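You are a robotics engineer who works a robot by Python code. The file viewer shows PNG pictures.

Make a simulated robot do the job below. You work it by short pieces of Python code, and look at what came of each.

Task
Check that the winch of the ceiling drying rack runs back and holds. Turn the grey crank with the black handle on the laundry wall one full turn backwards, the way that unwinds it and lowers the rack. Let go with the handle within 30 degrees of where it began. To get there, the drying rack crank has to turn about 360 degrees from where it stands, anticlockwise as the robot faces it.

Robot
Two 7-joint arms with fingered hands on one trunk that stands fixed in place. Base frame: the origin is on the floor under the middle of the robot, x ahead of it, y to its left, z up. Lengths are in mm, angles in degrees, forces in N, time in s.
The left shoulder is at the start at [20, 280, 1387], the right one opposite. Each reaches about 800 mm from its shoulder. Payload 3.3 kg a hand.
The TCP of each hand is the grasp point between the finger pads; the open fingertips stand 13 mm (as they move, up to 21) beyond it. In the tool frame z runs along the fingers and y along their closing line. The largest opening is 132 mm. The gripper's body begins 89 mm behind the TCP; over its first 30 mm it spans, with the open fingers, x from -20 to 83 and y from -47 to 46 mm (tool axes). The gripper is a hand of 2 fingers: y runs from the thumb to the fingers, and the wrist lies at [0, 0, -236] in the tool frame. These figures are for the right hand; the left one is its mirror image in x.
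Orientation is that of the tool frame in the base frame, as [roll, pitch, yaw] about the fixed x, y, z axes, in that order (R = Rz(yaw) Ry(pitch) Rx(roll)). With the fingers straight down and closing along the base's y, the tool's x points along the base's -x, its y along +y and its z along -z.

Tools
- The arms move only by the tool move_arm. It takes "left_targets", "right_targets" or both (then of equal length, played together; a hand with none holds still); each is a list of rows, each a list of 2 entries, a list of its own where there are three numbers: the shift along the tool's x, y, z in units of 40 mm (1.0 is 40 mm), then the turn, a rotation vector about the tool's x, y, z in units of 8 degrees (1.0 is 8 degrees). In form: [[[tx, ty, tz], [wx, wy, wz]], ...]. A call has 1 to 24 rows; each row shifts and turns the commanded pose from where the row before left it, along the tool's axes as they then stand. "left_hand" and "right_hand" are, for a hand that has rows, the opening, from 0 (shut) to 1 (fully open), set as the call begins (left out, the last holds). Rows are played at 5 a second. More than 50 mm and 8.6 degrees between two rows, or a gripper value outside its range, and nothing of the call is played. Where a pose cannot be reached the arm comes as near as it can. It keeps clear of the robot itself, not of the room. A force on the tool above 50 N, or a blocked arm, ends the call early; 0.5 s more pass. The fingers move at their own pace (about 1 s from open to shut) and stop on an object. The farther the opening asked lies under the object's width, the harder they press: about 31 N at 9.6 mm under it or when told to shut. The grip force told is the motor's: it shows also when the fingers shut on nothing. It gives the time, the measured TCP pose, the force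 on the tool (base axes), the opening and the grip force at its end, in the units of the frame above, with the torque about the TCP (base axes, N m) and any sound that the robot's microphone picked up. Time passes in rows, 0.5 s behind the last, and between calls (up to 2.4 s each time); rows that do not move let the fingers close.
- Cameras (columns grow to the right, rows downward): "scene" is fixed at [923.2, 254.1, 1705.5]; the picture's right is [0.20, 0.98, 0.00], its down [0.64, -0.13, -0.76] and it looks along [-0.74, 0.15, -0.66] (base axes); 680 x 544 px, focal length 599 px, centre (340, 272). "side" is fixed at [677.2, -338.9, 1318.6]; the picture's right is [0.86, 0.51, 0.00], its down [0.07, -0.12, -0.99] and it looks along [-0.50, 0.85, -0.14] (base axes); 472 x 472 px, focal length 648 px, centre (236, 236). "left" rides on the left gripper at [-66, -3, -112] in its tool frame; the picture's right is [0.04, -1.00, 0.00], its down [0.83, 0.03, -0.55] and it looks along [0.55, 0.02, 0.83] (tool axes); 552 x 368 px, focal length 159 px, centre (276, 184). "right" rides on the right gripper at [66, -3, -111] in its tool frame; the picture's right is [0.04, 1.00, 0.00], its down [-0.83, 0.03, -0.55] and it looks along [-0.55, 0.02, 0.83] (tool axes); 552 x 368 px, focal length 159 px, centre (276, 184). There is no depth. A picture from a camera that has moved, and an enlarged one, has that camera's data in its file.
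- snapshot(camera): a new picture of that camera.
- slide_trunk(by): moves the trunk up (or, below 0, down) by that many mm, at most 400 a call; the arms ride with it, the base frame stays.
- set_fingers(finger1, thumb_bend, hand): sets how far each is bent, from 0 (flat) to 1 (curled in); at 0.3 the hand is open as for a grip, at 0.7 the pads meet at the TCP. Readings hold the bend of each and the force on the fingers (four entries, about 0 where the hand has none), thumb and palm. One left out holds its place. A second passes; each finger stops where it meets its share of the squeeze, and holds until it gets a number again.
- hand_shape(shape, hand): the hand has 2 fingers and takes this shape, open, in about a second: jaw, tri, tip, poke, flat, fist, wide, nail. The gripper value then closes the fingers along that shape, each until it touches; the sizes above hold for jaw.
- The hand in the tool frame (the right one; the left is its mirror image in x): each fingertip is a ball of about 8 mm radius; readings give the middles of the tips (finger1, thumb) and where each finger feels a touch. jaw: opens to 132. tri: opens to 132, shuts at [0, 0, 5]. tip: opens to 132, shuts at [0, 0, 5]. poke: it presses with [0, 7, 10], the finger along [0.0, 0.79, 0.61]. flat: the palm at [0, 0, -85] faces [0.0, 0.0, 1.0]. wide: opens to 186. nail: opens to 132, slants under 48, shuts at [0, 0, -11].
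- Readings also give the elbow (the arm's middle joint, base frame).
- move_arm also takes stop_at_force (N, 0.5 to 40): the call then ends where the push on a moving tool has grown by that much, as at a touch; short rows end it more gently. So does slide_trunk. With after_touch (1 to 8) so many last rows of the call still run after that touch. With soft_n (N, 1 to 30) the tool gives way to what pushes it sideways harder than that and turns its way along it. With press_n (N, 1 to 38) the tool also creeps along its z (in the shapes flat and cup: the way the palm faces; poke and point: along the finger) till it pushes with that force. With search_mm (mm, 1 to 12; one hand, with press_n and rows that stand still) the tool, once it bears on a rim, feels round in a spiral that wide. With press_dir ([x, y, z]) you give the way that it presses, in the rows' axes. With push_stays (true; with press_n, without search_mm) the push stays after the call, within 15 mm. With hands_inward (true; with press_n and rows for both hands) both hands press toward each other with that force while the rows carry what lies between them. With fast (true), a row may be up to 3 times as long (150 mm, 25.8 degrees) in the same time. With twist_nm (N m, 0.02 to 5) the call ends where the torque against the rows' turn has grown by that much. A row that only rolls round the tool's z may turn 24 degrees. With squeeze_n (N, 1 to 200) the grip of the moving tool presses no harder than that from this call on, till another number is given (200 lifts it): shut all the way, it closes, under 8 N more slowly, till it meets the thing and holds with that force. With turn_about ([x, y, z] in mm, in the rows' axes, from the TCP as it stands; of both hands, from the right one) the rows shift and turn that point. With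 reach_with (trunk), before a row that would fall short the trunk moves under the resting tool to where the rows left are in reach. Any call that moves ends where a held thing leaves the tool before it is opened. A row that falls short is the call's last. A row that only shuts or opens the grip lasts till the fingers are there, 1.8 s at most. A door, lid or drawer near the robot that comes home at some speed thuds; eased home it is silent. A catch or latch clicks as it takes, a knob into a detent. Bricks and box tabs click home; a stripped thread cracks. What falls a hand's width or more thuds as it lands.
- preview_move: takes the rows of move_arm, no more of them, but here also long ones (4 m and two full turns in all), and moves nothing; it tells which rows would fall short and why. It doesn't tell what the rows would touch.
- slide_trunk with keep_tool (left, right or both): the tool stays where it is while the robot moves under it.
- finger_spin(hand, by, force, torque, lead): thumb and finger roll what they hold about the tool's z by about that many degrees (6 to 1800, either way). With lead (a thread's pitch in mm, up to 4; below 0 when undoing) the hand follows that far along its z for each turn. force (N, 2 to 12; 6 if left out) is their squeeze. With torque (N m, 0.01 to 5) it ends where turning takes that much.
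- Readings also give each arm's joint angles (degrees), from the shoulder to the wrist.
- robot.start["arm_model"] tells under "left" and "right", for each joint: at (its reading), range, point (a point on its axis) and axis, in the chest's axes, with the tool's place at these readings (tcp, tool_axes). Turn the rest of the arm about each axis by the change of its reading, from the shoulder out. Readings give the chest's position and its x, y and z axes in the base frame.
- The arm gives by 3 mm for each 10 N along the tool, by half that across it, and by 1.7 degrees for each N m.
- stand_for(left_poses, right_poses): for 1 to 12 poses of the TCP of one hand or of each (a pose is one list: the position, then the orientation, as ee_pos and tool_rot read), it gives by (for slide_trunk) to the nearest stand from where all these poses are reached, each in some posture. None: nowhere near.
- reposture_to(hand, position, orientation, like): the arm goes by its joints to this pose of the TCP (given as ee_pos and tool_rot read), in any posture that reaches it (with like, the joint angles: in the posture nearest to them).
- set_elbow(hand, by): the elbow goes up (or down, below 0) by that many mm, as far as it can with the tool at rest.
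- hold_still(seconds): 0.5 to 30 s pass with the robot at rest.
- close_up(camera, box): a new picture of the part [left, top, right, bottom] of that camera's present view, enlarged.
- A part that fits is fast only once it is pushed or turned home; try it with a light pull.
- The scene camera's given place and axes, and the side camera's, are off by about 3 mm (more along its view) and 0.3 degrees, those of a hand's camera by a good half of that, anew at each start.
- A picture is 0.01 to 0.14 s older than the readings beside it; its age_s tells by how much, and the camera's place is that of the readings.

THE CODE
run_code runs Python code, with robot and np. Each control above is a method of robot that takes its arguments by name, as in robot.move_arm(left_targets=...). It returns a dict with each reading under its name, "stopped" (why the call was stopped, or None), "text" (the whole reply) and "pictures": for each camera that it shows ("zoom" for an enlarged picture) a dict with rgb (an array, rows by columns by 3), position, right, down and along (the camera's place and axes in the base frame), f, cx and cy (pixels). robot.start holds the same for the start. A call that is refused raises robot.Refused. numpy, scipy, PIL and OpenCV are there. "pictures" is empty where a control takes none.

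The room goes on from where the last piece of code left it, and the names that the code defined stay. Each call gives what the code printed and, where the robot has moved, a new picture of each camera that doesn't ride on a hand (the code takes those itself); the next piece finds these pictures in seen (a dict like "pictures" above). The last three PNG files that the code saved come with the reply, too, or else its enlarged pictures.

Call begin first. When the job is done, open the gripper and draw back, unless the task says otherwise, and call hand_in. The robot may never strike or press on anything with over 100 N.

Request:
begin()

```text
The code runs in /workdir/runs/start0.
t: 0.0
left_ee_pos: [333.7, 477.1, 1284.0]
left_tool_rot: [-179.9, -0.1, -180.0]
left_wrist_force: [0.6, -0.4, -0.4]
left_moment: [0.01, 0.0, -0.01]
left_opening: 132.0
left_finger_force: 0.1
left_shape: jaw
left_bend: [0.3, 0.3]
left_finger forces: [0.0, 0.0, 0.1, 0.0, 0.0, 0.1]
left_fingertips: [[0.4, 73.6, 4.4], [0.2, -75.0, 4.7]]
left_joint angles: [134.6, -5.6, 102.2, 96.5, 77.2, 43.1, -91.1]
left_elbow: [231.3, 279.4, 1589.7]
right_ee_pos: [282.2, 36.3, 1211.6]
right_tool_rot: [-180.0, -0.1, 180.0]
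right_wrist_force: [-0.3, -0.1, 0.1]
right_moment: [0.02, 0.0, 0.01]
right_opening: 131.6
right_finger_force: 0.0
right_shape: jaw
right_bend: [0.3, 0.3]
right_finger forces: [0.0, 0.1, 0.0, 0.0, 0.0, 0.1]
right_fingertips: [[0.1, 74.1, 5.3], [0.1, -73.7, 5.5]]
right_joint angles: [118.7, -15.8, -89.5, 86.7, -83.8, 27.7, 104.1]
right_elbow: [260.7, -171.7, 1516.9]
trunk travel left (down, up): [-668.0, 93.0]
chest position: [5.1, 1.9, 1386.6]
chest axes: [[1.0, 0.0, -0.0047], [0.0, 1.0, -0.0018], [0.0047, 0.0018, 1.0]]
at 0 s; pictures: scene, side
```

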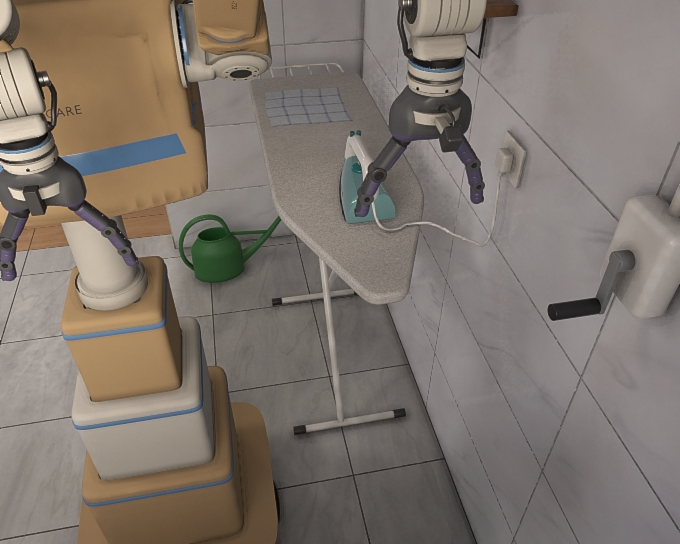

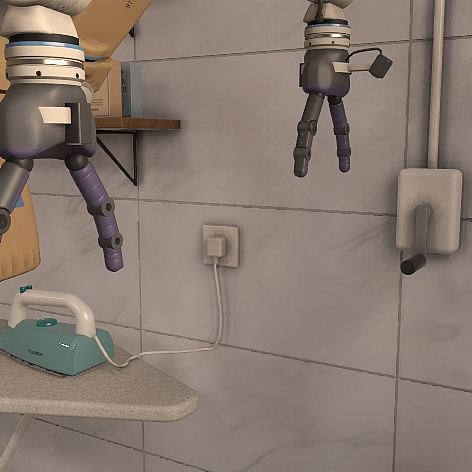

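```python
print(robot.start.keys())
print(robot.start['arm_model'])
for k,v in robot.start['pictures'].items():
    print(k,{a:b for a,b in v.items() if a!='rgb'})
a=robot.close_up(camera='scene',box=[530,180,680,340])
b=robot.close_up(camera='side',box=[372,160,472,290])
for r in (a,b):
    print(r['text'])
    print({a:b for a,b in r['pictures']['zoom'].items() if a!='rgb'}, r['pictures']['zoom']['rgb'].shape)
```

```text
dict_keys(['stopped', 'text', 't', 'left_ee_pos', 'left_tool_rot', 'left_wrist_force', 'left_moment', 'left_opening', 'left_finger_force', 'left_shape', 'left_bend', 'left_finger forces', 'left_fingertips', 'left_joint angles', 'left_elbow', 'right_ee_pos', 'right_tool_rot', 'right_wrist_force', 'right_moment', 'right_opening', 'right_finger_force', 'right_shape', 'right_bend', 'right_finger forces', 'right_fingertips', 'right_joint angles', 'right_elbow', 'trunk travel left (down, up)', 'chest position', 'chest axes', 'pictures', 'arm_model'])
{'left': {'at': [134.64, -5.62, 102.17, 96.53, 77.15, 43.06, -91.08], 'range': [[-66.0, 170.0], [-23.0, 147.0], [-147.0, 147.0], [2.0, 144.0], [-84.0, 84.0], [-115.0, 115.0], [-172.0, 172.0]], 'point': [[15.4, 211.6, 1.3], [15.4, 277.7, 1.5], [77.1, 269.0, 62.7], [227.1, 276.3, 203.4], [274.3, 470.3, 191.3], [323.0, 471.3, 140.0], [323.3, 471.5, 85.0]], 'axis': [[0.0, -1.0, -0.0018], [-0.7049, -0.0013, 0.7093], [-0.7059, 0.0992, -0.7014], [-0.6745, 0.2084, 0.7083], [-0.7259, -0.012, -0.6877], [-0.0185, 0.9998, 0.0021], [-0.0067, -0.0022, 1.0]], 'slides': [False, False, False, False, False, False, False], 'tcp': [324.6, 471.9, -96.4], 'tool_axes': [[-1.0, 0.0003, -0.0067], [0.0003, 1.0, 0.0022], [0.0067, 0.0022, -1.0]]}, 'right': {'at': [118.73, -15.75, -89.5, 86.7, -83.75, 27.74, 104.12], 'range': [[-66.0, 170.0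], [-23.0, 147.0], [-147.0, 147.0], [2.0, 144.0], [-84.0, 84.0], [-115.0, 115.0], [-172.0, 172.0]], 'point': [[15.4, -216.7, 0.6], [15.4, -282.8, 0.4], [89.0, -259.1, 41.1], [253.9, -176.7, 132.7], [239.9, 22.8, 127.3], [272.3, 31.0, 64.9], [272.7, 31.1, 9.9]], 'axis': [[0.0, -1.0, -0.0018], [0.4836, 0.0016, -0.8753], [0.8424, 0.2706, 0.466], [-0.4816, -0.0099, 0.8764], [0.8549, 0.2147, 0.4722], [-0.2441, 0.9697, 0.001], [0.0071, 0.0028, -1.0]], 'slides': [False, False, False, False, False, False, False], 'tcp': [273.9, 31.6, -171.5], 'tool_axes': [[-1.0, -0.0001, -0.0071], [-0.0001, 1.0, 0.0028], [0.0071, 0.0028, -1.0]]}}
scene {'position': array([ 923.2,  254.1, 1705.5]), 'right': array([0.2027, 0.9792, 0.    ]), 'down': array([ 0.6417, -0.1328, -0.7553]), 'along': array([-0.7397,  0.1531, -0.6553]), 'f': 598.8, 'cx': 340.0, 'cy': 272.0, 'age_s': 0.048}
right {'position': array([ 217.3,   34.2, 1322. ]), 'right': array([-4.110e-02,  9.992e-01,  6.000e-04]), 'down': array([0.8327, 0.0339, 0.5527]), 'along': array([ 0.5523,  0.0232, -0.8334]), 'f': 159.0, 'cx': 276.0, 'cy': 184.0, 'age_s': 0.056}
left {'position': array([ 398.5,  474.8, 1395.6]), 'right': array([-0.0416, -0.9991,  0.0015]), 'down': array([-0.8321,  0.0356,  0.5534]), 'along': array([-0.5529,  0.0219, -0.833 ]), 'f': 159.0, 'cx': 276.0, 'cy': 184.0, 'age_s': 0.044}
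side {'position': array([ 677.2, -338.9, 1318.6]), 'right': array([0.8608, 0.5089, 0.    ]), 'down': array([ 0.0737, -0.1246, -0.9895]), 'along': array([-0.5035,  0.8518, -0.1447]), 'f': 648.4, 'cx': 236.0, 'cy': 236.0, 'age_s': 0.076}
3.40 times; it has an f, cx and cy of its own
{'position': array([ 923.2,  254.1, 1705.5]), 'right': array([0.2027, 0.9792, 0.    ]), 'down': array([ 0.6417, -0.1328, -0.7553]), 'along': array([-0.7397,  0.1531, -0.6553]), 'f': 2035.9, 'cx': -476.0, 'cy': 312.8, 'age_s': 0.048} (544, 680, 3)
3.63 times; it has an f, cx and cy of its own
{'position': array([ 677.2, -338.9, 1318.6]), 'right': array([0.8608, 0.5089, 0.    ]), 'down': array([ 0.0737, -0.1246, -0.9895]), 'along': array([-0.5035,  0.8518, -0.1447]), 'f': 2354.2, 'cx': -384.9, 'cy': 275.9, 'age_s': 0.076} (472, 472, 3)
at 0 s; pictures: 002_zoom.png, 003_zoom.png
```

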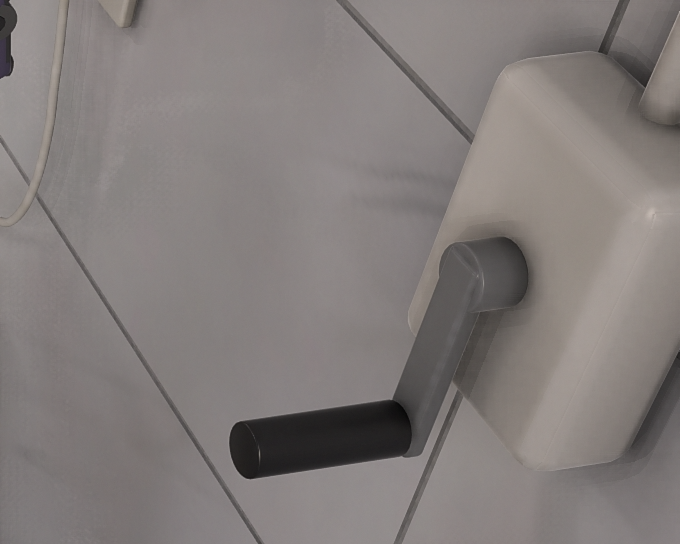

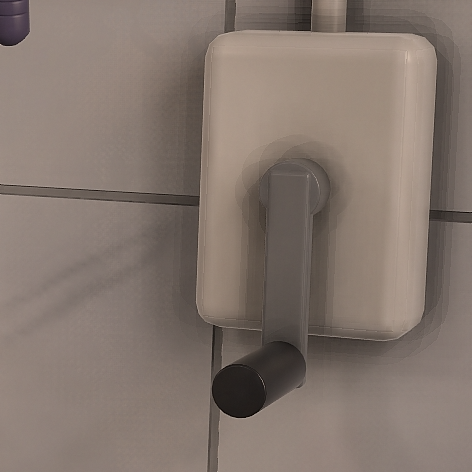

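```python
from PIL import Image
from scipy.spatial.transform import Rotation as Rot
np.set_printoptions(precision=2,suppress=True)
def ray(c,uv):
    d=c['along']+c['right']*(uv[0]-c['cx'])/c['f']+c['down']*(uv[1]-c['cy'])/c['f']
    return np.array(c['position']),d/np.linalg.norm(d)
def tri(*obs):
    A=np.zeros((3,3));B=np.zeros(3);L=[]
    for c,uv in obs:
        p,d=ray(c,uv);M=np.eye(3)-np.outer(d,d);A+=M;B+=M@p;L.append((p,M))
    x=np.linalg.solve(A,B)
    return x,[round(float(np.linalg.norm(M@(x-p))),1) for p,M in L]
def proj(c,P):
    v=np.array(P)-c['position'];z=v@c['along']
    return np.array([c['cx']+c['f']*(v@c['right'])/z,c['cy']+c['f']*(v@c['down'])/z])
za=a['pictures']['zoom'];zb=b['pictures']['zoom']
print('end',tri((za,(243,450)),(zb,(238,391))))
print('hub',tri((za,(458,275)),(zb,(289,192))))
print('handle base',tri((za,(400,428)),(zb,(282,365))))
print('box bottom right front',tri((za,(535,468)),(zb,(400,338))))
print('box top right front',tri((za,(652,212)),(zb,(412,48))))
print('box top left front',tri((za,(508,68)),(zb,(215,42))))
S0=robot.start['pictures']
print('socket',tri((S0['scene'],(505,160)),(S0['side'],(215,247))))
Image.fromarray(S0['left']['rgb']).save('l.png');Image.fromarray(S0['right']['rgb']).save('r.png')
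```

```text
end (array([ 401.69,  661.18, 1120.05]), [2.6, 2.6])
hub (array([ 401.36,  731.58, 1200.32]), [2.1, 2.1])
handle base (array([ 402.49,  730.7 , 1120.21]), [3.1, 3.1])
box bottom right front (array([ 447.08,  760.12, 1133.17]), [1.8, 1.8])
box top right front (array([ 447.92,  757.24, 1264.63]), [3.4, 3.4])
box top left front (array([ 358.11,  756.67, 1265.44]), [2.9, 2.9])
socket (array([ -34.74,  785.18, 1097.78]), [4.2, 4.2])
at 0 s; pictures: l.png, r.png
```

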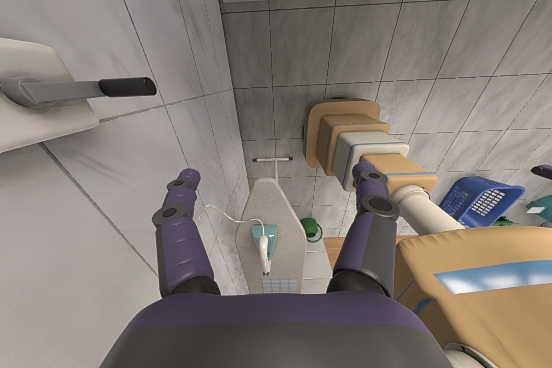

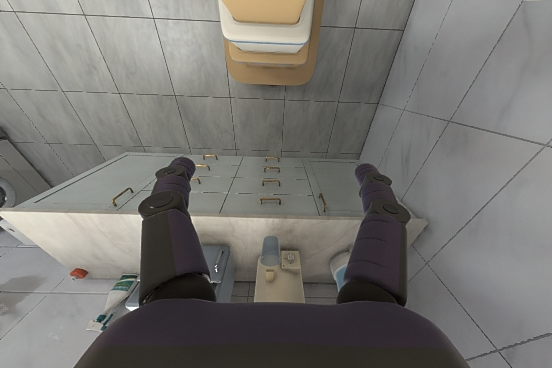

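```python
def R_of(rpy): return Rot.from_euler('xyz',rpy,degrees=True).as_matrix()
def rpy_of(R): return Rot.from_matrix(R).as_euler('xyz',degrees=True)
R1=np.array([[-1,0,0],[0,0,1],[0,1,0]],float).T
def Rroll(a): return R1@Rot.from_euler('z',a,degrees=True).as_matrix()
C=np.array([402,695,1200.])
def circ(th,r=80,C=C): t=np.radians(th); return C+np.array([r*np.sin(t),0,-r*np.cos(t)])
for roll in (0,45,90,135,180,-45,-90,-135):
    R=Rroll(roll)
    poses=[list(circ(t))+list(rpy_of(R)) for t in range(0,360,45)]+[[402,620,1120]+list(rpy_of(R))]
    r=robot.stand_for(left_poses=[[float(x) for x in p] for p in poses])
    print(roll,'cam side',-R[:,0],r['text'])
```

```text
0 cam side [ 1. -0. -0.] by: -200.0
45 cam side [ 0.71 -0.   -0.71] by: -200.0
solution.py:74: UserWarning: Gimbal lock detected. Setting third angle to zero since it is not possible to uniquely determine all angles.
90 cam side [ 0. -0. -1.] by: -200.0
135 cam side [-0.71 -0.   -0.71] by: -200.0
180 cam side [-1. -0. -0.] by: -200.0
-45 cam side [ 0.71 -0.    0.71] by: -200.0
-90 cam side [ 0. -0.  1.] by: -200.0
-135 cam side [-0.71 -0.    0.71] by: -200.0
at 0 s; pictures: scene, side
```

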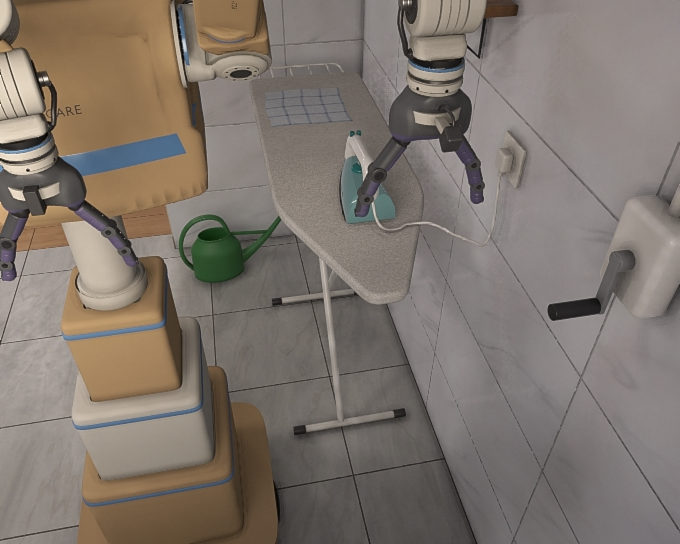

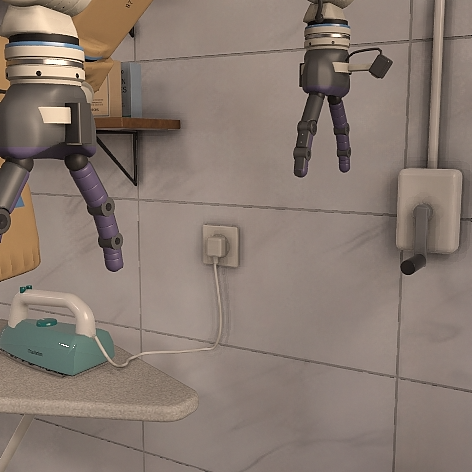

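```python
print('board tip',tri((S0['scene'],(388,294)),(S0['side'],(190,398))))
print('iron tip/back',tri((S0['scene'],(372,198)),(S0['side'],(88,330))))
r=robot.slide_trunk(by=-200)
print(r['text'])
```

```text
board tip (array([ 77.11, 526.93, 884.16]), [3.2, 3.2])
iron tip/back (array([-169.37,  550.2 ,  955.97]), [8.7, 8.7])
t: 2.7
left_ee_pos: [333.0, 476.4, 1109.5]
left_tool_rot: [-179.9, -0.1, -180.0]
left_wrist_force: [0.0, 0.5, -0.6]
left_moment: [-0.01, 0.02, -0.01]
left_opening: 132.0
left_finger_force: 0.0
left_shape: jaw
left_bend: [0.3, 0.3]
left_finger forces: [0.0, 0.0, 0.0, 0.0, 0.1, 0.1]
left_fingertips: [[0.4, 73.6, 4.4], [0.2, -75.0, 4.7]]
left_joint angles: [135.4, -5.8, 101.2, 97.4, 77.5, 42.6, -91.9]
left_elbow: [237.9, 276.4, 1419.0]
right_ee_pos: [282.5, 36.9, 1034.9]
right_tool_rot: [-179.9, -0.7, -180.0]
right_wrist_force: [-0.1, -0.1, 0.2]
right_moment: [-0.01, -0.01, 0.0]
right_opening: 131.6
right_finger_force: 0.0
right_shape: jaw
right_bend: [0.3, 0.3]
right_finger forces: [0.1, 0.0, 0.0, 0.1, 0.0, 0.0]
right_fingertips: [[0.1, 74.1, 5.3], [0.1, -73.7, 5.5]]
right_joint angles: [119.1, -15.8, -89.3, 87.0, -83.8, 27.5, 104.5]
right_elbow: [265.8, -175.7, 1339.5]
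right hand out of reach, approached as far as the arm can: row 1 (row 1: the arm would meet the robot's body; short by 24.0 mm and 0.0 degrees)
trunk travel left (down, up): [-493.0, 268.0]
chest position: [7.9, 1.9, 1213.0]
chest axes: [[0.9997, 0.0, -0.0242], [0.0, 1.0, -0.0018], [0.0242, 0.0018, 0.9997]]
at 3 s; pictures: scene, side
```

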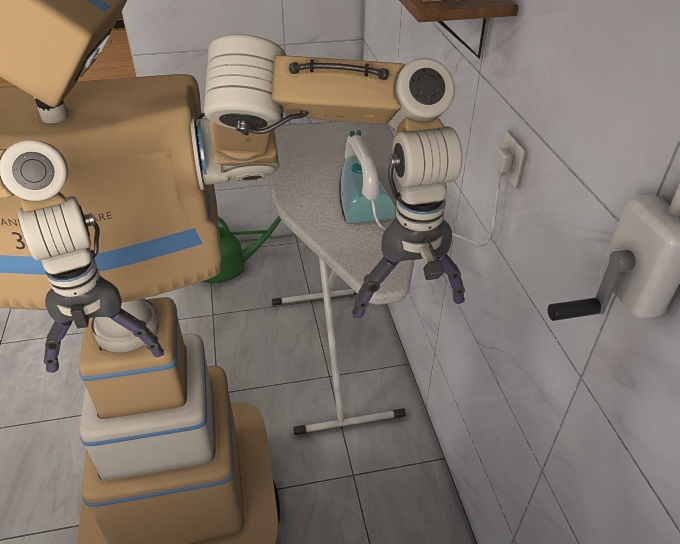

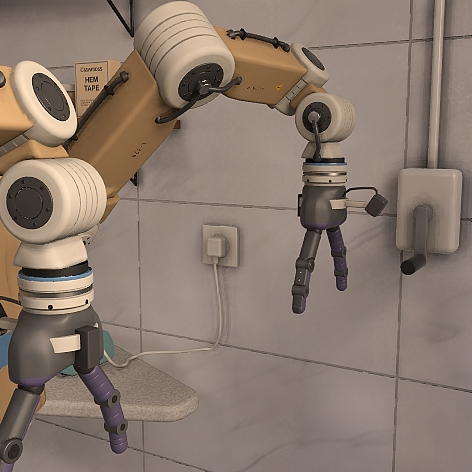

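```python
import warnings; warnings.filterwarnings('ignore')
last=r
def pose(r): return np.array(r['left_ee_pos'],float),R_of(r['left_tool_rot'])
def rows_for(p0,R0,wps):
    rows=[];p,R=np.array(p0,float),R0
    for q,Q in wps:
        t=R.T@(np.array(q)-p)/40; w=Rot.from_matrix(R.T@Q).as_rotvec(degrees=True)/8
        rows.append([[float(x) for x in t],[float(x) for x in w]]);p,R=np.array(q,float),Q
    return rows
def interp(p0,R0,p1,R1_,mm=25,deg=6,n=None):
    rv=Rot.from_matrix(R0.T@R1_).as_rotvec()
    n=n or max(1,int(np.ceil(max(np.linalg.norm(np.array(p1)-p0)/mm,np.degrees(np.linalg.norm(rv))/deg))))
    return [(p0+(np.array(p1)-p0)*k/n,R0@Rot.from_rotvec(rv*k/n).as_matrix()) for k in range(1,n+1)]
p0,R0=pose(last)
for roll in (0,-45,-90,45,90):
    R=Rroll(roll)
    wps=[([402,600,1120],R),(circ(0),R)]+[(circ(t),R) for t in range(20,361,20)]
    pr=robot.preview_move(left_targets=rows_for(p0,R0,wps))
    print(roll,pr['text'])
```

```text
0 left hand would fall short: row 1, 2, 3 (row 1: the arm would meet the robot's body; short by 86.0 mm and 54.0 degrees; another posture of the arm reaches the last pose; with reach_with the robot looks for a place from which the rows are in reach)
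left fingertips at the last pose, as now bent (base frame): [[401.0, 699.0, 1196.0], [401.0, 699.0, 1047.0]]
-45 left hand would fall short: row 1, 2 (row 1: the arm would meet the robot's body; short by 79.0 mm and 55.0 degrees; another posture of the arm reaches the last pose; with reach_with the robot looks for a place from which the rows are in reach)
left fingertips at the last pose, as now bent (base frame): [[348.0, 699.0, 1174.0], [454.0, 699.0, 1069.0]]
-90 left hand would fall short: row 1, 2 (row 1: the arm would meet the robot's body; short by 71.0 mm and 60.0 degrees; another posture of the arm reaches the last pose; with reach_with the robot looks for a place from which the rows are in reach)
left fingertips at the last pose, as now bent (base frame): [[327.0, 699.0, 1122.0], [476.0, 699.0, 1122.0]]
45 left hand would fall short: row 1, 2, 3, 4, 5, 6, 7, 8, 9, 10, 11, 12, 13, 14, 15, 16, 17, 18, 19, 20 (row 1: the arm would meet the robot's body; short by 90.0 mm and 62.0 degrees; another posture of the arm reaches the last pose; with reach_with the robot looks for a place from which the rows are in reach)
left fingertips at the last pose, as now bent (base frame): [[453.0, 699.0, 1174.0], [348.0, 699.0, 1069.0]]
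90 left hand would fall short: row 1 (row 1: the arm would meet the robot's body; short by 85.0 mm and 72.0 degrees; another posture of the arm reaches the last pose; with reach_with the robot looks for a place from which the rows are in reach)
left fingertips at the last pose, as now bent (base frame): [[475.0, 699.0, 1122.0], [326.0, 699.0, 1122.0]]
at 3 s; pictures: scene, side
```

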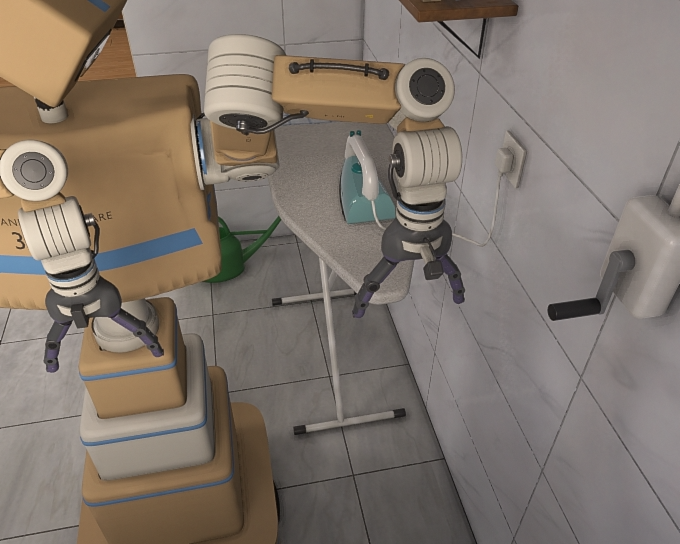

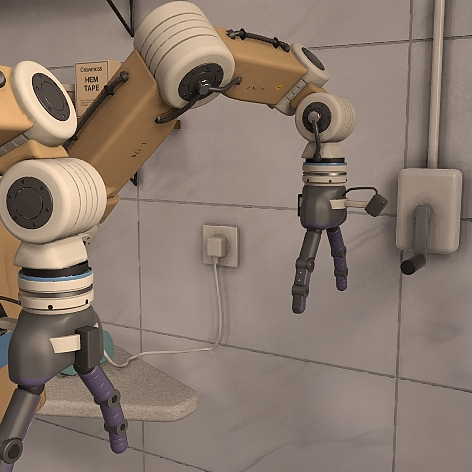

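```python
from scipy.optimize import least_squares
M=robot.start['arm_model']['left']
q0=np.array(M['at']);PT=np.array(M['point']);AX=np.array(M['axis']);AX/=np.linalg.norm(AX,axis=1)[:,None];RG=np.array(M['range'])
T0p=np.array(M['tcp']);T0R=np.array(M['tool_axes']).T
def fk(q,r):
    Rc=np.array(r['chest axes']).T;pc=np.array(r['chest position'])
    R=np.eye(3);t=np.zeros(3);pts=[]
    for i in range(7):
        pts.append(pc+Rc@(R@PT[i]+t))
        Ri=Rot.from_rotvec(AX[i]*np.radians(q[i]-q0[i])).as_matrix()
        t=t+R@(PT[i]-Ri@PT[i]);R=R@Ri
    return pc+Rc@(R@T0p+t),Rc@R@T0R,np.array(pts)
p,R,pts=fk(last['left_joint angles'],last);print(p,last['left_ee_pos'],rpy_of(R));print(pts)
def ik(p,R,qi,r,w=0.02):
    def f(q):
        a,B,_=fk(q,r)
        return np.r_[a-p,Rot.from_matrix(B.T@R).as_rotvec(degrees=True)*5,w*(q-qi)]
    s=least_squares(f,np.clip(qi,RG[:,0]+1.1,RG[:,1]-1.1),bounds=(RG[:,0]+1,RG[:,1]-1))
    return s.x,np.linalg.norm(s.fun[:6])
rng=np.random.default_rng(0)
sols=[]
for i in range(40):
    qi=rng.uniform(RG[:,0],RG[:,1])
    q,e=ik(np.array([402,600,1120.]),Rroll(0),qi,last,w=0.002)
    if e<1: sols.append(q)
sols.sort(key=lambda q:q[2])
for q in sols: print(q.round(0),'elbow',fk(q,last)[2][3].round(0))
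```

```text
[ 328.65  474.5  1113.02] [333.0, 476.4, 1109.5] [ 179.99    0.14 -179.91]
[[  23.33  213.5  1213.55]
 [  23.33  279.6  1213.63]
 [  85.68  270.74 1274.14]
 [ 236.9   277.74 1413.54]
 [ 279.99  472.69 1401.31]
 [ 328.04  474.36 1349.42]
 [ 328.11  474.45 1294.42]]
[ 44. -14.  23.  95.  66.  12. -48.] elbow [ 238.  222. 1023.]
[ 46. -18.  30.  97.  59.  15. -51.] elbow [ 240.  203. 1033.]
[ 47. -19.  31.  97.  58.  15. -52.] elbow [ 241.  200. 1034.]
[ 49. -22.  37.  98.  51.  17. -54.] elbow [ 243.  186. 1044.]
[ 49. -22.  37.  98.  51.  17. -54.] elbow [ 243.  186. 1044.]
[106. -22. 143.  98. -51.  17. -98.] elbow [ 296.  186. 1261.]
[106. -22. 143.  98. -51.  17. -98.] elbow [ 296.  186. 1261.]
[106. -22. 143.  98. -51.  17. -98.] elbow [ 296.  186. 1261.]
[106. -21. 145.  98. -53.  17. -99.] elbow [ 297.  190. 1264.]
[107. -21. 146.  97. -54.  16. -99.] elbow [ 298.  192. 1265.]
at 3 s; pictures: none, as the robot has not moved
```

```python
def Rt(tilt,roll=0): return Rot.from_euler('z',-tilt,degrees=True).as_matrix()@Rroll(roll)
for tilt in (20,30,45,60):
    R=Rt(tilt)
    pre=circ(0)-R[:,2]*90
    wps=interp(p0,R0,pre,R,n=4)+[(circ(0),R)]+[(circ(t),R) for t in range(20,361,20)]
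    pr=robot.preview_move(left_targets=rows_for(p0,R0,wps))
    print(tilt,pr['text'])
    for name,qi in (('up',np.array(last['left_joint angles'])),('down',np.array([60,0,30,95,40,12,-48.]))):
        q=qi.copy();Q=[];E=[]
        for pp,RR in [(pre,R)]+wps[4:]:
            q,e=ik(pp,RR,q,last);Q.append(q);E.append(e)
        Q=np.array(Q);print(' ',name,'err',round(max(E),1),'min',Q.min(0).round(0),'max',Q.max(0).round(0))
z=robot.close_up(camera='side',box=[275,200,375,325])
```

```text
20 left hand would fall short: row 2, 3, 4, 5 (row 2: the arm would meet the robot's body; short by 18.0 mm and 12.0 degrees; another posture of the arm reaches the last pose; with reach_with the robot looks for a place from which the rows are in reach)
left fingertips at the last pose, as now bent (base frame): [[402.0, 698.0, 1196.0], [403.0, 699.0, 1047.0]]
  up err 0.0 min [ 34. -22.  35.  91.  33. -43. -87.] max [ 67.  -1.  44. 128.  54. -14. -48.]
  down err 0.0 min [ 32. -19.  32.  91.  36. -43. -86.] max [ 65.   1.  41. 128.  57. -15. -46.]
30 left hand would fall short: row 2, 3, 4 (row 2: the arm would meet the robot's body; short by 6.0 mm and 4.0 degrees; another posture of the arm reaches the last pose; with reach_with the robot looks for a place from which the rows are in reach)
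left fingertips at the last pose, as now bent (base frame): [[403.0, 698.0, 1196.0], [403.0, 698.0, 1047.0]]
  up err 0.0 min [ 32. -22.  40. 100.  15. -61. -95.] max [ 68.   1.  54. 134.  55. -29. -38.]
  down err 0.0 min [ 23. -13.  30.  99.  26. -62. -90.] max [ 61.   9.  44. 134.  66. -31. -32.]
45 left hand would fall short: row 3, 4, 5, 6, 7, 8, 16, 17, 18, 19, 20 (row 3: joint 4 at its end (1 is at the shoulder); short by 6.0 mm and 4.0 degrees; another posture of the arm reaches the last pose; with reach_with the robot looks for a place from which the rows are in reach)
left fingertips at the last pose, as now bent (base frame): [[404.0, 697.0, 1196.0], [404.0, 697.0, 1047.0]]
  up err 18.1 min [  62.    1.   56.  106.  -26.  -96. -171.] max [ 147.   30.  146.  138.   83.  -51. -110.]
  down err 0.1 min [  -9.    1.   25.  106.  -26.  -88. -147.] max [131.  34. 143. 138.  13. -45.  16.]
60 left hand would fall short: row 3, 4, 5, 6, 7, 8, 9, 10 (row 3: joint 4, 7 at its end (1 is at the shoulder); short by 21.0 mm and 13.0 degrees; another posture of the arm reaches the last pose; with reach_with the robot looks for a place from which the rows are in reach)
left fingertips at the last pose, as now bent (base frame): [[405.0, 696.0, 1196.0], [405.0, 696.0, 1047.0]]
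  up err 0.0 min [  57.    4.   47.  102.   27. -113. -162.] max [108.  27. 109. 130.  76. -71. -99.]
  down err 0.0 min [-24.  21.  38. 103. -79. -44.  30.] max [ 17.  58.  84. 130. -22. -27.  78.]
at 3 s; pictures: scene, side, 025_zoom.png
```

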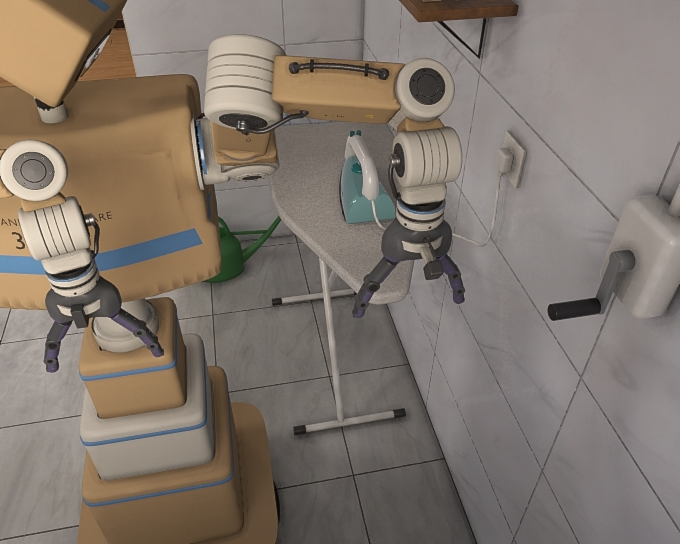

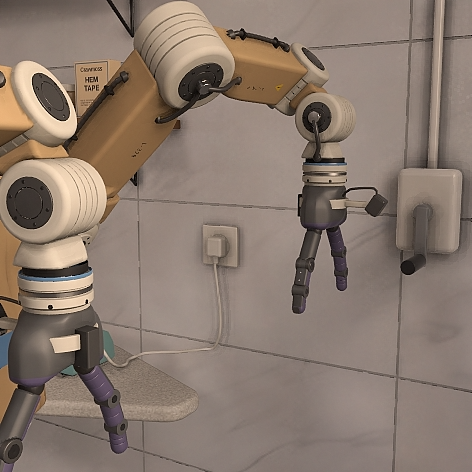

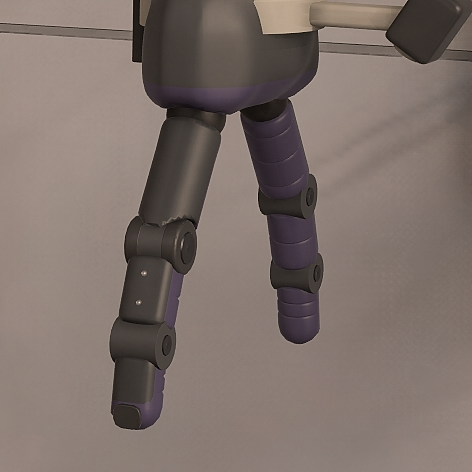

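```python
RG_=Rt(30)
pre=np.array([402,610,1130.])
qd,e=ik(pre,RG_,np.array([45,-5,38,115,45,-45,-60.]),last);print(qd,e)
qs=np.array(last['left_joint angles'])
for s in np.linspace(0,1,9):
    p,R,pts=fk(qs+(qd-qs)*s,last);print(round(s,2),'tcp',p.round(0),'elbow',pts[3].round(0),'wrist',pts[5].round(0))
q=qd
for t in range(0,360,45):
    q,e=ik(circ(t),RG_,q,last);print(t,q.round(0),fk(q,last)[2][3].round(0))
```

```text
[ 30.01 -13.61  31.89 126.46  38.71 -31.83 -53.39] 0.00504956115343033
0.0 tcp [ 329.  474. 1113.] elbow [ 237.  278. 1414.] wrist [ 328.  474. 1349.]
0.12 tcp [ 307.  532. 1071.] elbow [ 275.  273. 1363.] wrist [ 324.  491. 1303.]
0.25 tcp [ 277.  591. 1052.] elbow [ 301.  268. 1306.] wrist [ 315.  500. 1267.]
0.38 tcp [ 251.  644. 1060.] elbow [ 314.  262. 1245.] wrist [ 305.  503. 1241.]
0.5 tcp [ 241.  684. 1087.] elbow [ 313.  256. 1182.] wrist [ 298.  497. 1220.]
0.62 tcp [ 255.  703. 1122.] elbow [ 299.  249. 1120.] wrist [ 294.  484. 1202.]
0.75 tcp [ 294.  698. 1149.] elbow [ 271.  242. 1063.] wrist [ 292.  464. 1182.]
0.88 tcp [ 348.  666. 1154.] elbow [ 232.  234. 1014.] wrist [ 290.  437. 1158.]
1.0 tcp [ 402.  610. 1130.] elbow [182. 226. 974.] wrist [ 284.  405. 1130.]
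0 [ 30.   0.  42. 115.  25. -37. -36.] [180. 300. 967.]
45 [ 40.   2.  37. 104.  31. -31. -41.] [ 221.  305. 1000.]
90 [ 50.   4.  33.  99.  38. -33. -50.] [ 257.  315. 1042.]
135 [ 58.   6.  30. 103.  48. -40. -62.] [ 277.  325. 1076.]
180 [ 61.   8.  31. 114.  58. -49. -79.] [ 284.  334. 1092.]
225 [ 59.   8.  36. 127.  65. -58. -90.] [ 276.  339. 1079.]
270 [ 37.   7.  43. 132.  42. -61. -58.] [209. 336. 995.]
315 [ 24.   4.  45. 127.  25. -49. -34.] [155. 318. 955.]
at 3 s; pictures: none, as the robot has not moved
```

```python
def brief(r,keys=('t','left_ee_pos','left_tool_rot','left_wrist_force','left_moment','left_opening','left_finger_force','left_joint angles','left_elbow','stopped')):
    print({k:r.get(k) for k in keys})
    for l in r['text'].split('\n'):
        if not (l.startswith(('left_','right_','t:','chest','trunk'))): print('  >',l)
way=[]
for s,dy in ((0.25,-40),(0.5,-70),(0.75,-70)):
    qq=qs+(qd-qs)*s
    p,R,_=fk(qq,last); p=p+np.array([10,dy,0])
    q,e=ik(p,R,qq,last);way.append((p,R,q));print(p.round(0),q.round(0),round(e,1),fk(q,last)[2][3].round(0))
way.append((pre,RG_,qd))
qa=qs
for p,R,q in way:
    print([fk(qa+(q-qa)*s,last)[0].round(0).tolist() for s in (0.25,0.5,0.75,1)]);qa=q
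```

```text
[ 287.  551. 1052.] [109. -15.  84. 109.  69.  26. -79.] 0.0 [ 297.  230. 1303.]
[ 251.  614. 1087.] [ 78. -22.  59. 120.  63.  12. -71.] 0.0 [ 299.  193. 1166.]
[ 304.  628. 1149.] [ 52. -22.  38. 125.  54.  -4. -65.] 0.0 [ 251.  187. 1055.]
[[319.0, 493.0, 1091.0], [309.0, 513.0, 1073.0], [297.0, 532.0, 1060.0], [287.0, 551.0, 1052.0]]
[[270.0, 573.0, 1054.0], [258.0, 591.0, 1062.0], [252.0, 605.0, 1073.0], [251.0, 614.0, 1087.0]]
[[256.0, 626.0, 1104.0], [267.0, 633.0, 1121.0], [283.0, 634.0, 1136.0], [304.0, 628.0, 1149.0]]
[[327.0, 632.0, 1153.0], [352.0, 631.0, 1153.0], [377.0, 623.0, 1145.0], [402.0, 610.0, 1130.0]]
at 3 s; pictures: none, as the robot has not moved
```

```python
Z=[[0,0,0],[0,0,0]]
r=robot.move_arm(left_targets=[Z]*3,left_hand=0.45);brief(r)
way=[]
for s,dy in ((0.25,-15),(0.5,-35),(0.75,-40)):
    qq=qs+(qd-qs)*s
    p,R,_=fk(qq,last); p=p+np.array([10,dy,0])
    q,e=ik(p,R,qq,last);way.append((p,R,q));print(p.round(0),q.round(0))
way.append((pre,RG_,qd))
def repo(p,R,q):
    return robot.reposture_to(hand='left',position=[float(x) for x in p],orientation=[float(x) for x in rpy_of(R)],like=[float(x) for x in q])
for p,R,q in way[:2]:
    r=repo(p,R,q);brief(r)
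```

```text
{'t': 5.6, 'left_ee_pos': [331.2, 474.0, 1110.9], 'left_tool_rot': [-179.9, -0.1, -180.0], 'left_wrist_force': [-0.8, 0.3, -0.4], 'left_moment': [0.03, 0.01, -0.04], 'left_opening': 59.0, 'left_finger_force': 0.1, 'left_joint angles': [135.5, -6.3, 100.9, 98.2, 77.7, 42.6, -92.3], 'left_elbow': [238.7, 276.6, 1412.5], 'stopped': None}
  > left joints allow a turn about the tool's z of: [80.0, -290.0]
[ 287.  576. 1052.] [109. -10.  84. 105.  68.  25. -80.]
[ 251.  649. 1087.] [ 82. -16.  65. 115.  59.   9. -71.]
[ 304.  658. 1149.] [ 55. -19.  45. 122.  50.  -7. -65.]
{'t': 7.0, 'left_ee_pos': [287.2, 577.1, 1052.3], 'left_tool_rot': [155.7, 0.7, -155.5], 'left_wrist_force': [0.6, 0.4, -0.3], 'left_moment': [-0.01, 0.01, -0.02], 'left_opening': 59.0, 'left_finger_force': 0.0, 'left_joint angles': [108.9, -10.8, 82.2, 106.2, 70.1, 24.8, -80.8], 'left_elbow': [298.8, 256.1, 1304.5], 'stopped': None}
{'t': 8.1, 'left_ee_pos': [265.2, 609.3, 1055.9], 'left_tool_rot': [145.0, 3.9, -152.3], 'left_wrist_force': [-0.5, -0.3, -0.6], 'left_moment': [0.0, -0.01, 0.0], 'left_opening': 59.0, 'left_finger_force': 0.2, 'left_joint angles': [98.6, -12.5, 75.0, 110.0, 67.0, 18.7, -77.9], 'left_elbow': [307.0, 243.7, 1257.3], 'stopped': "stopped (right hand): the arm was blocked (arm near the robot's body); the commanded pose is now the measured one"}
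  > stops so far: 1
  > stopped (right hand): the arm was blocked (arm near the robot's body); the commanded pose is now the measured one
at 8 s; pictures: scene, side
```

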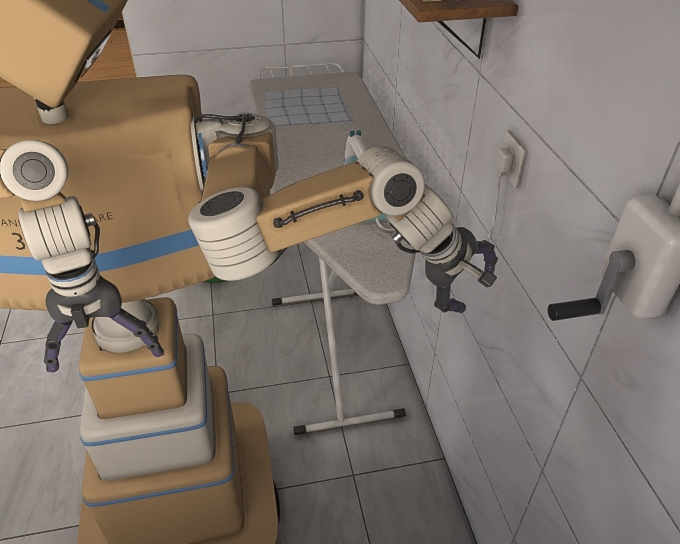

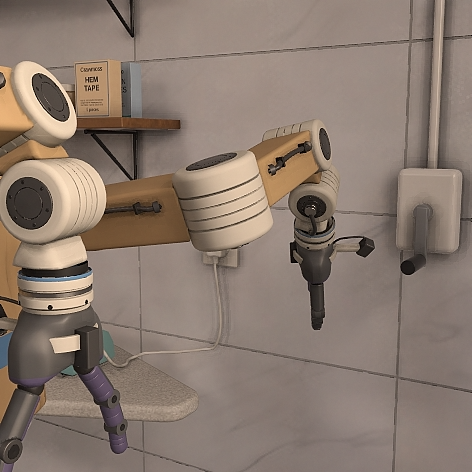

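```python
print(r['text'])
pR=np.array(r['right_ee_pos']);RR=R_of(r['right_tool_rot'])
rows=rows_for(pR,RR,interp(pR,RR,pR+np.array([20,-170,0]),RR,mm=20))
print(robot.preview_move(right_targets=rows)['text'])
r=robot.move_arm(right_targets=rows);print(r['text'])
```

```text
t: 8.1
left_ee_pos: [265.2, 609.3, 1055.9]
left_tool_rot: [145.0, 3.9, -152.3]
left_wrist_force: [-0.5, -0.3, -0.6]
left_moment: [0.0, -0.01, 0.0]
left_opening: 59.0
left_finger_force: 0.2
left_shape: jaw
left_bend: [0.52, 0.52]
left_finger forces: [0.1, 0.0, 0.0, 0.0, 0.0, 0.0]
left_fingertips: [[0.0, 36.5, 3.8], [-0.3, -38.1, 5.0]]
left_joint angles: [98.6, -12.5, 75.0, 110.0, 67.0, 18.7, -77.9]
left_elbow: [307.0, 243.7, 1257.3]
right_ee_pos: [282.2, 36.9, 1034.6]
right_tool_rot: [-179.9, -0.6, -180.0]
right_wrist_force: [0.8, -0.1, -0.4]
right_moment: [0.0, 0.03, 0.0]
right_opening: 131.6
right_finger_force: 0.1
right_shape: jaw
right_bend: [0.3, 0.3]
right_finger forces: [0.0, 0.1, 0.0, 0.0, 0.0, 0.0]
right_fingertips: [[0.1, 74.1, 5.3], [0.1, -73.7, 5.5]]
right_joint angles: [119.1, -15.8, -89.1, 87.0, -84.1, 27.5, 104.5]
right_elbow: [265.3, -172.2, 1340.3]
trunk travel left (down, up): [-494.0, 267.0]
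chest position: [8.2, 2.7, 1212.7]
chest axes: [[0.9997, -0.0001, -0.0245], [0.0, 1.0, -0.0018], [0.0245, 0.0018, 0.9997]]
stops so far: 1
stopped (right hand): the arm was blocked (arm near the robot's body); the commanded pose is now the measured one
every row is in reach
right fingertips at the last pose, as now bent (base frame): [[301.0, -61.0, 1030.0], [301.0, -209.0, 1030.0]]
t: 10.9
left_ee_pos: [265.5, 608.8, 1055.8]
left_tool_rot: [145.0, 3.9, -152.3]
left_wrist_force: [0.5, 0.3, 0.1]
left_moment: [0.02, 0.0, 0.01]
left_opening: 59.0
left_finger_force: 0.1
left_shape: jaw
left_bend: [0.52, 0.52]
left_finger forces: [0.1, 0.1, 0.0, 0.1, 0.1, 0.0]
left_fingertips: [[0.0, 36.5, 3.8], [-0.3, -38.1, 5.0]]
left_joint angles: [98.6, -12.3, 75.1, 109.8, 67.1, 18.6, -77.9]
left_elbow: [312.4, 242.8, 1257.3]
right_ee_pos: [301.0, -134.1, 1034.5]
right_tool_rot: [-179.9, -0.6, -180.0]
right_wrist_force: [0.0, 0.8, 0.7]
right_moment: [0.01, -0.01, -0.02]
right_opening: 131.6
right_finger_force: 0.1
right_shape: jaw
right_bend: [0.3, 0.3]
right_finger forces: [0.0, 0.1, 0.0, 0.1, 0.0, 0.0]
right_fingertips: [[0.1, 74.1, 5.3], [0.1, -73.7, 5.5]]
right_joint angles: [127.4, 17.1, -101.9, 120.7, -70.8, 29.6, 104.9]
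right_elbow: [260.5, -341.0, 1377.5]
right joints allow a turn about the tool's z of: [70.0, -280.0]
trunk travel left (down, up): [-494.0, 267.0]
chest position: [8.7, 1.1, 1212.0]
chest axes: [[0.9997, 0.0, -0.0247], [0.0, 1.0, -0.0007], [0.0247, 0.0007, 0.9997]]
stops so far: 1
at 11 s; pictures: scene, side
```

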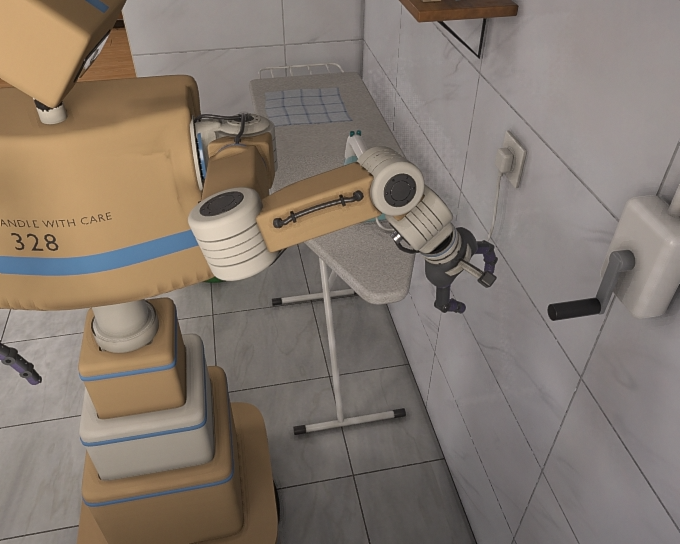

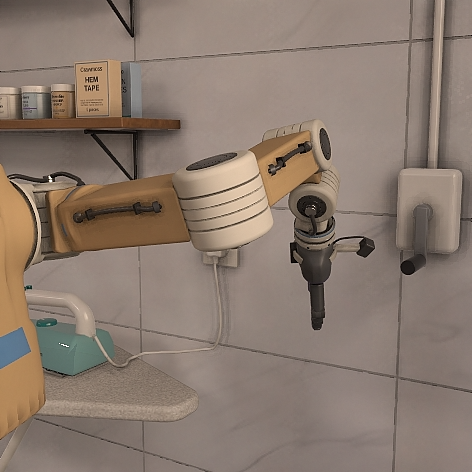

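```python
last=r
qa=np.array(r['left_joint angles'])
Ws=[np.array(x,float) for x in ([78,-12,62,120,62,5,-71],[52,-12,42,126,52,-15,-62],[30,-12,32,126,39,-32,-53.])]
for q in Ws:
    for s in (0.33,0.66,1):
        p,R,pts=fk(qa+(q-qa)*s,r);print('tcp',p.round(0),'cam',(p+R@np.array([-75,0,-112])).round(0),'elbow',pts[3].round(0))
    qa=q
```

```text
tcp [ 241.  627. 1061.] cam [ 334.  595. 1154.] elbow [ 314.  243. 1225.]
tcp [ 224.  645. 1069.] cam [ 318.  604. 1156.] elbow [ 314.  243. 1193.]
tcp [ 210.  660. 1083.] cam [ 305.  608. 1163.] elbow [ 310.  243. 1159.]
tcp [ 222.  679. 1116.] cam [ 314.  606. 1181.] elbow [ 299.  241. 1120.]
tcp [ 246.  685. 1148.] cam [ 330.  591. 1196.] elbow [ 283.  239. 1083.]
tcp [ 283.  677. 1172.] cam [ 352.  564. 1202.] elbow [ 261.  237. 1046.]
tcp [ 322.  665. 1172.] cam [ 375.  542. 1187.] elbow [ 239.  236. 1019.]
tcp [ 362.  645. 1159.] cam [ 395.  515. 1164.] elbow [213. 234. 994.]
tcp [ 400.  617. 1133.] cam [ 410.  482. 1131.] elbow [184. 233. 972.]
at 11 s; pictures: none, as the robot has not moved
```

```python
for i,q in enumerate(Ws):
    p,R,_=fk(q,r)
    if i==2: p,R=np.array([395,612,1130.]),RG_
    r=repo(p,R,q);brief(r)
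    if r['stopped']:break
s=robot.snapshot(camera='left');Image.fromarray(s['pictures']['left']['rgb']).resize((1104,736),Image.LANCZOS).save('l.png')
```

```text
{'t': 12.1, 'left_ee_pos': [209.8, 659.6, 1082.0], 'left_tool_rot': [125.1, 13.6, -150.6], 'left_wrist_force': [0.2, -0.1, 0.1], 'left_moment': [0.0, 0.01, -0.03], 'left_opening': 59.0, 'left_finger_force': 0.1, 'left_joint angles': [77.7, -12.0, 61.0, 121.4, 63.0, 4.6, -72.2], 'left_elbow': [313.1, 242.0, 1156.1], 'stopped': None}
  > stops so far: 1
Traceback (most recent call last):
  File "code13", line 5, in <module>
    r=repo(p,R,q);brief(r)
  File "code10", line 11, in repo
    return robot.reposture_to(hand='left',position=[float(x) for x in p],orientation=[float(x) for x in rpy_of(R)],like=[float(x) for x in q])
           ~~~~~~~~~~~~~~~~~~^^^^^^^^^^^^^^^^^^^^^^^^^^^^^^^^^^^^^^^^^^^^^^^^^^^^^^^^^^^^^^^^^^^^^^^^^^^^^^^^^^^^^^^^^^^^^^^^^^^^^^^^^^^^^^^^^
Refused: it found no way there; nothing moved
at 12 s; pictures: scene, side
```

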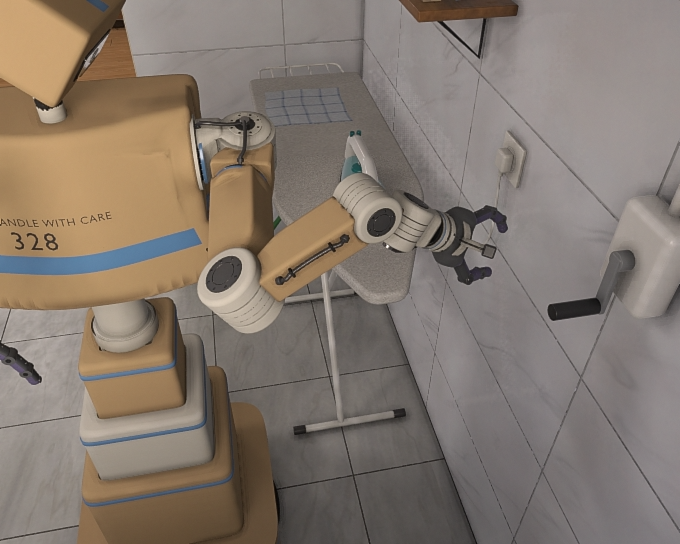

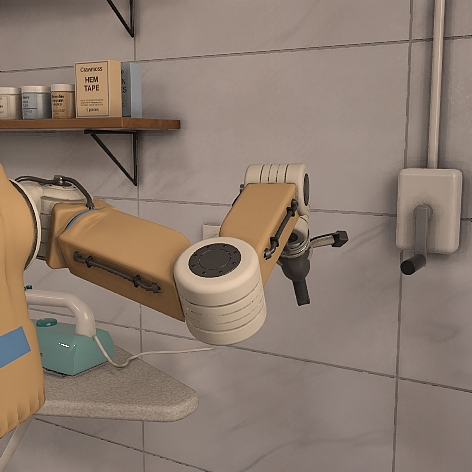

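```python
last=r
p0,R0=pose(r)
for tilt in (20,30):
  for pre in ([380,640,1120.],[400,635,1120.]):
    R=Rt(tilt)
    wps=interp(p0,R0,np.array(pre),R,n=8)+[(circ(0),R)]+[(circ(t),R) for t in range(24,361,24)]
    pr=robot.preview_move(left_targets=rows_for(p0,R0,wps))
    print(tilt,pre,pr['text'].split('\n')[0])
    q=np.array(r['left_joint angles'])
    for pp,RR in wps[:9]:
        q,e=ik(pp,RR,q,r);
    print(q.round(0))
```

```text
20 [380, 640, 1120.0] every row is in reach
[ 42.  -9.  48. 110.  29. -21. -51.]
20 [400, 635, 1120.0] every row is in reach
[ 42.  -9.  48. 109.  29. -21. -51.]
30 [380, 640, 1120.0] every row is in reach
[ 36.  -5.  51. 115.  17. -36. -40.]
30 [400, 635, 1120.0] every row is in reach
[ 35.  -5.  51. 115.  18. -36. -40.]
at 12 s; pictures: scene, side
```

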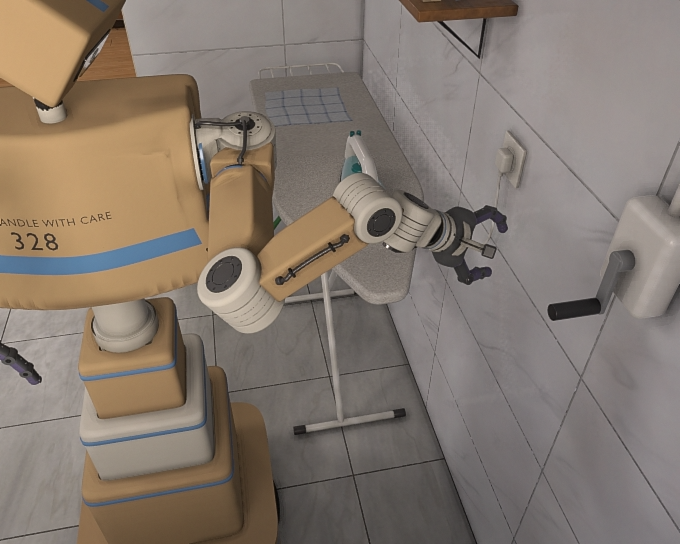

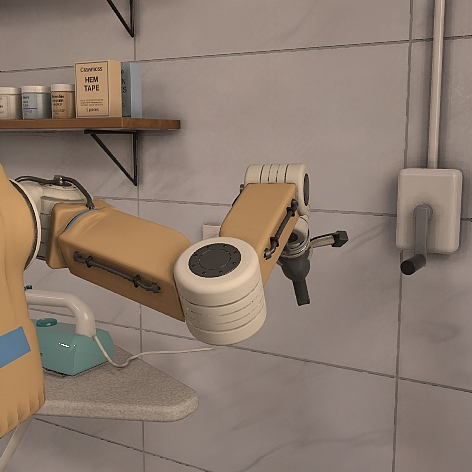

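```python
wps=interp(p0,R0,np.array([378,632,1120.]),RG_,n=14)
r=robot.move_arm(left_targets=rows_for(p0,R0,wps));brief(r)
s=robot.snapshot(camera='left');cl=s['pictures']['left'];Image.fromarray(cl['rgb']).resize((1104,736),Image.LANCZOS).save('l.png')
```

```text
{'t': 15.3, 'left_ee_pos': [377.4, 631.6, 1120.4], 'left_tool_rot': [89.8, 0.0, 150.1], 'left_wrist_force': [0.4, 0.0, 0.0], 'left_moment': [0.0, -0.02, -0.03], 'left_opening': 59.0, 'left_finger_force': 0.1, 'left_joint angles': [21.7, -4.1, 28.6, 129.4, 43.5, -37.6, -45.8], 'left_elbow': [150.3, 273.8, 948.7], 'stopped': None}
  > left joints allow a turn about the tool's z of: [130.0, -160.0]
  > stops so far: 1
at 15 s; pictures: scene, side, l.png
```

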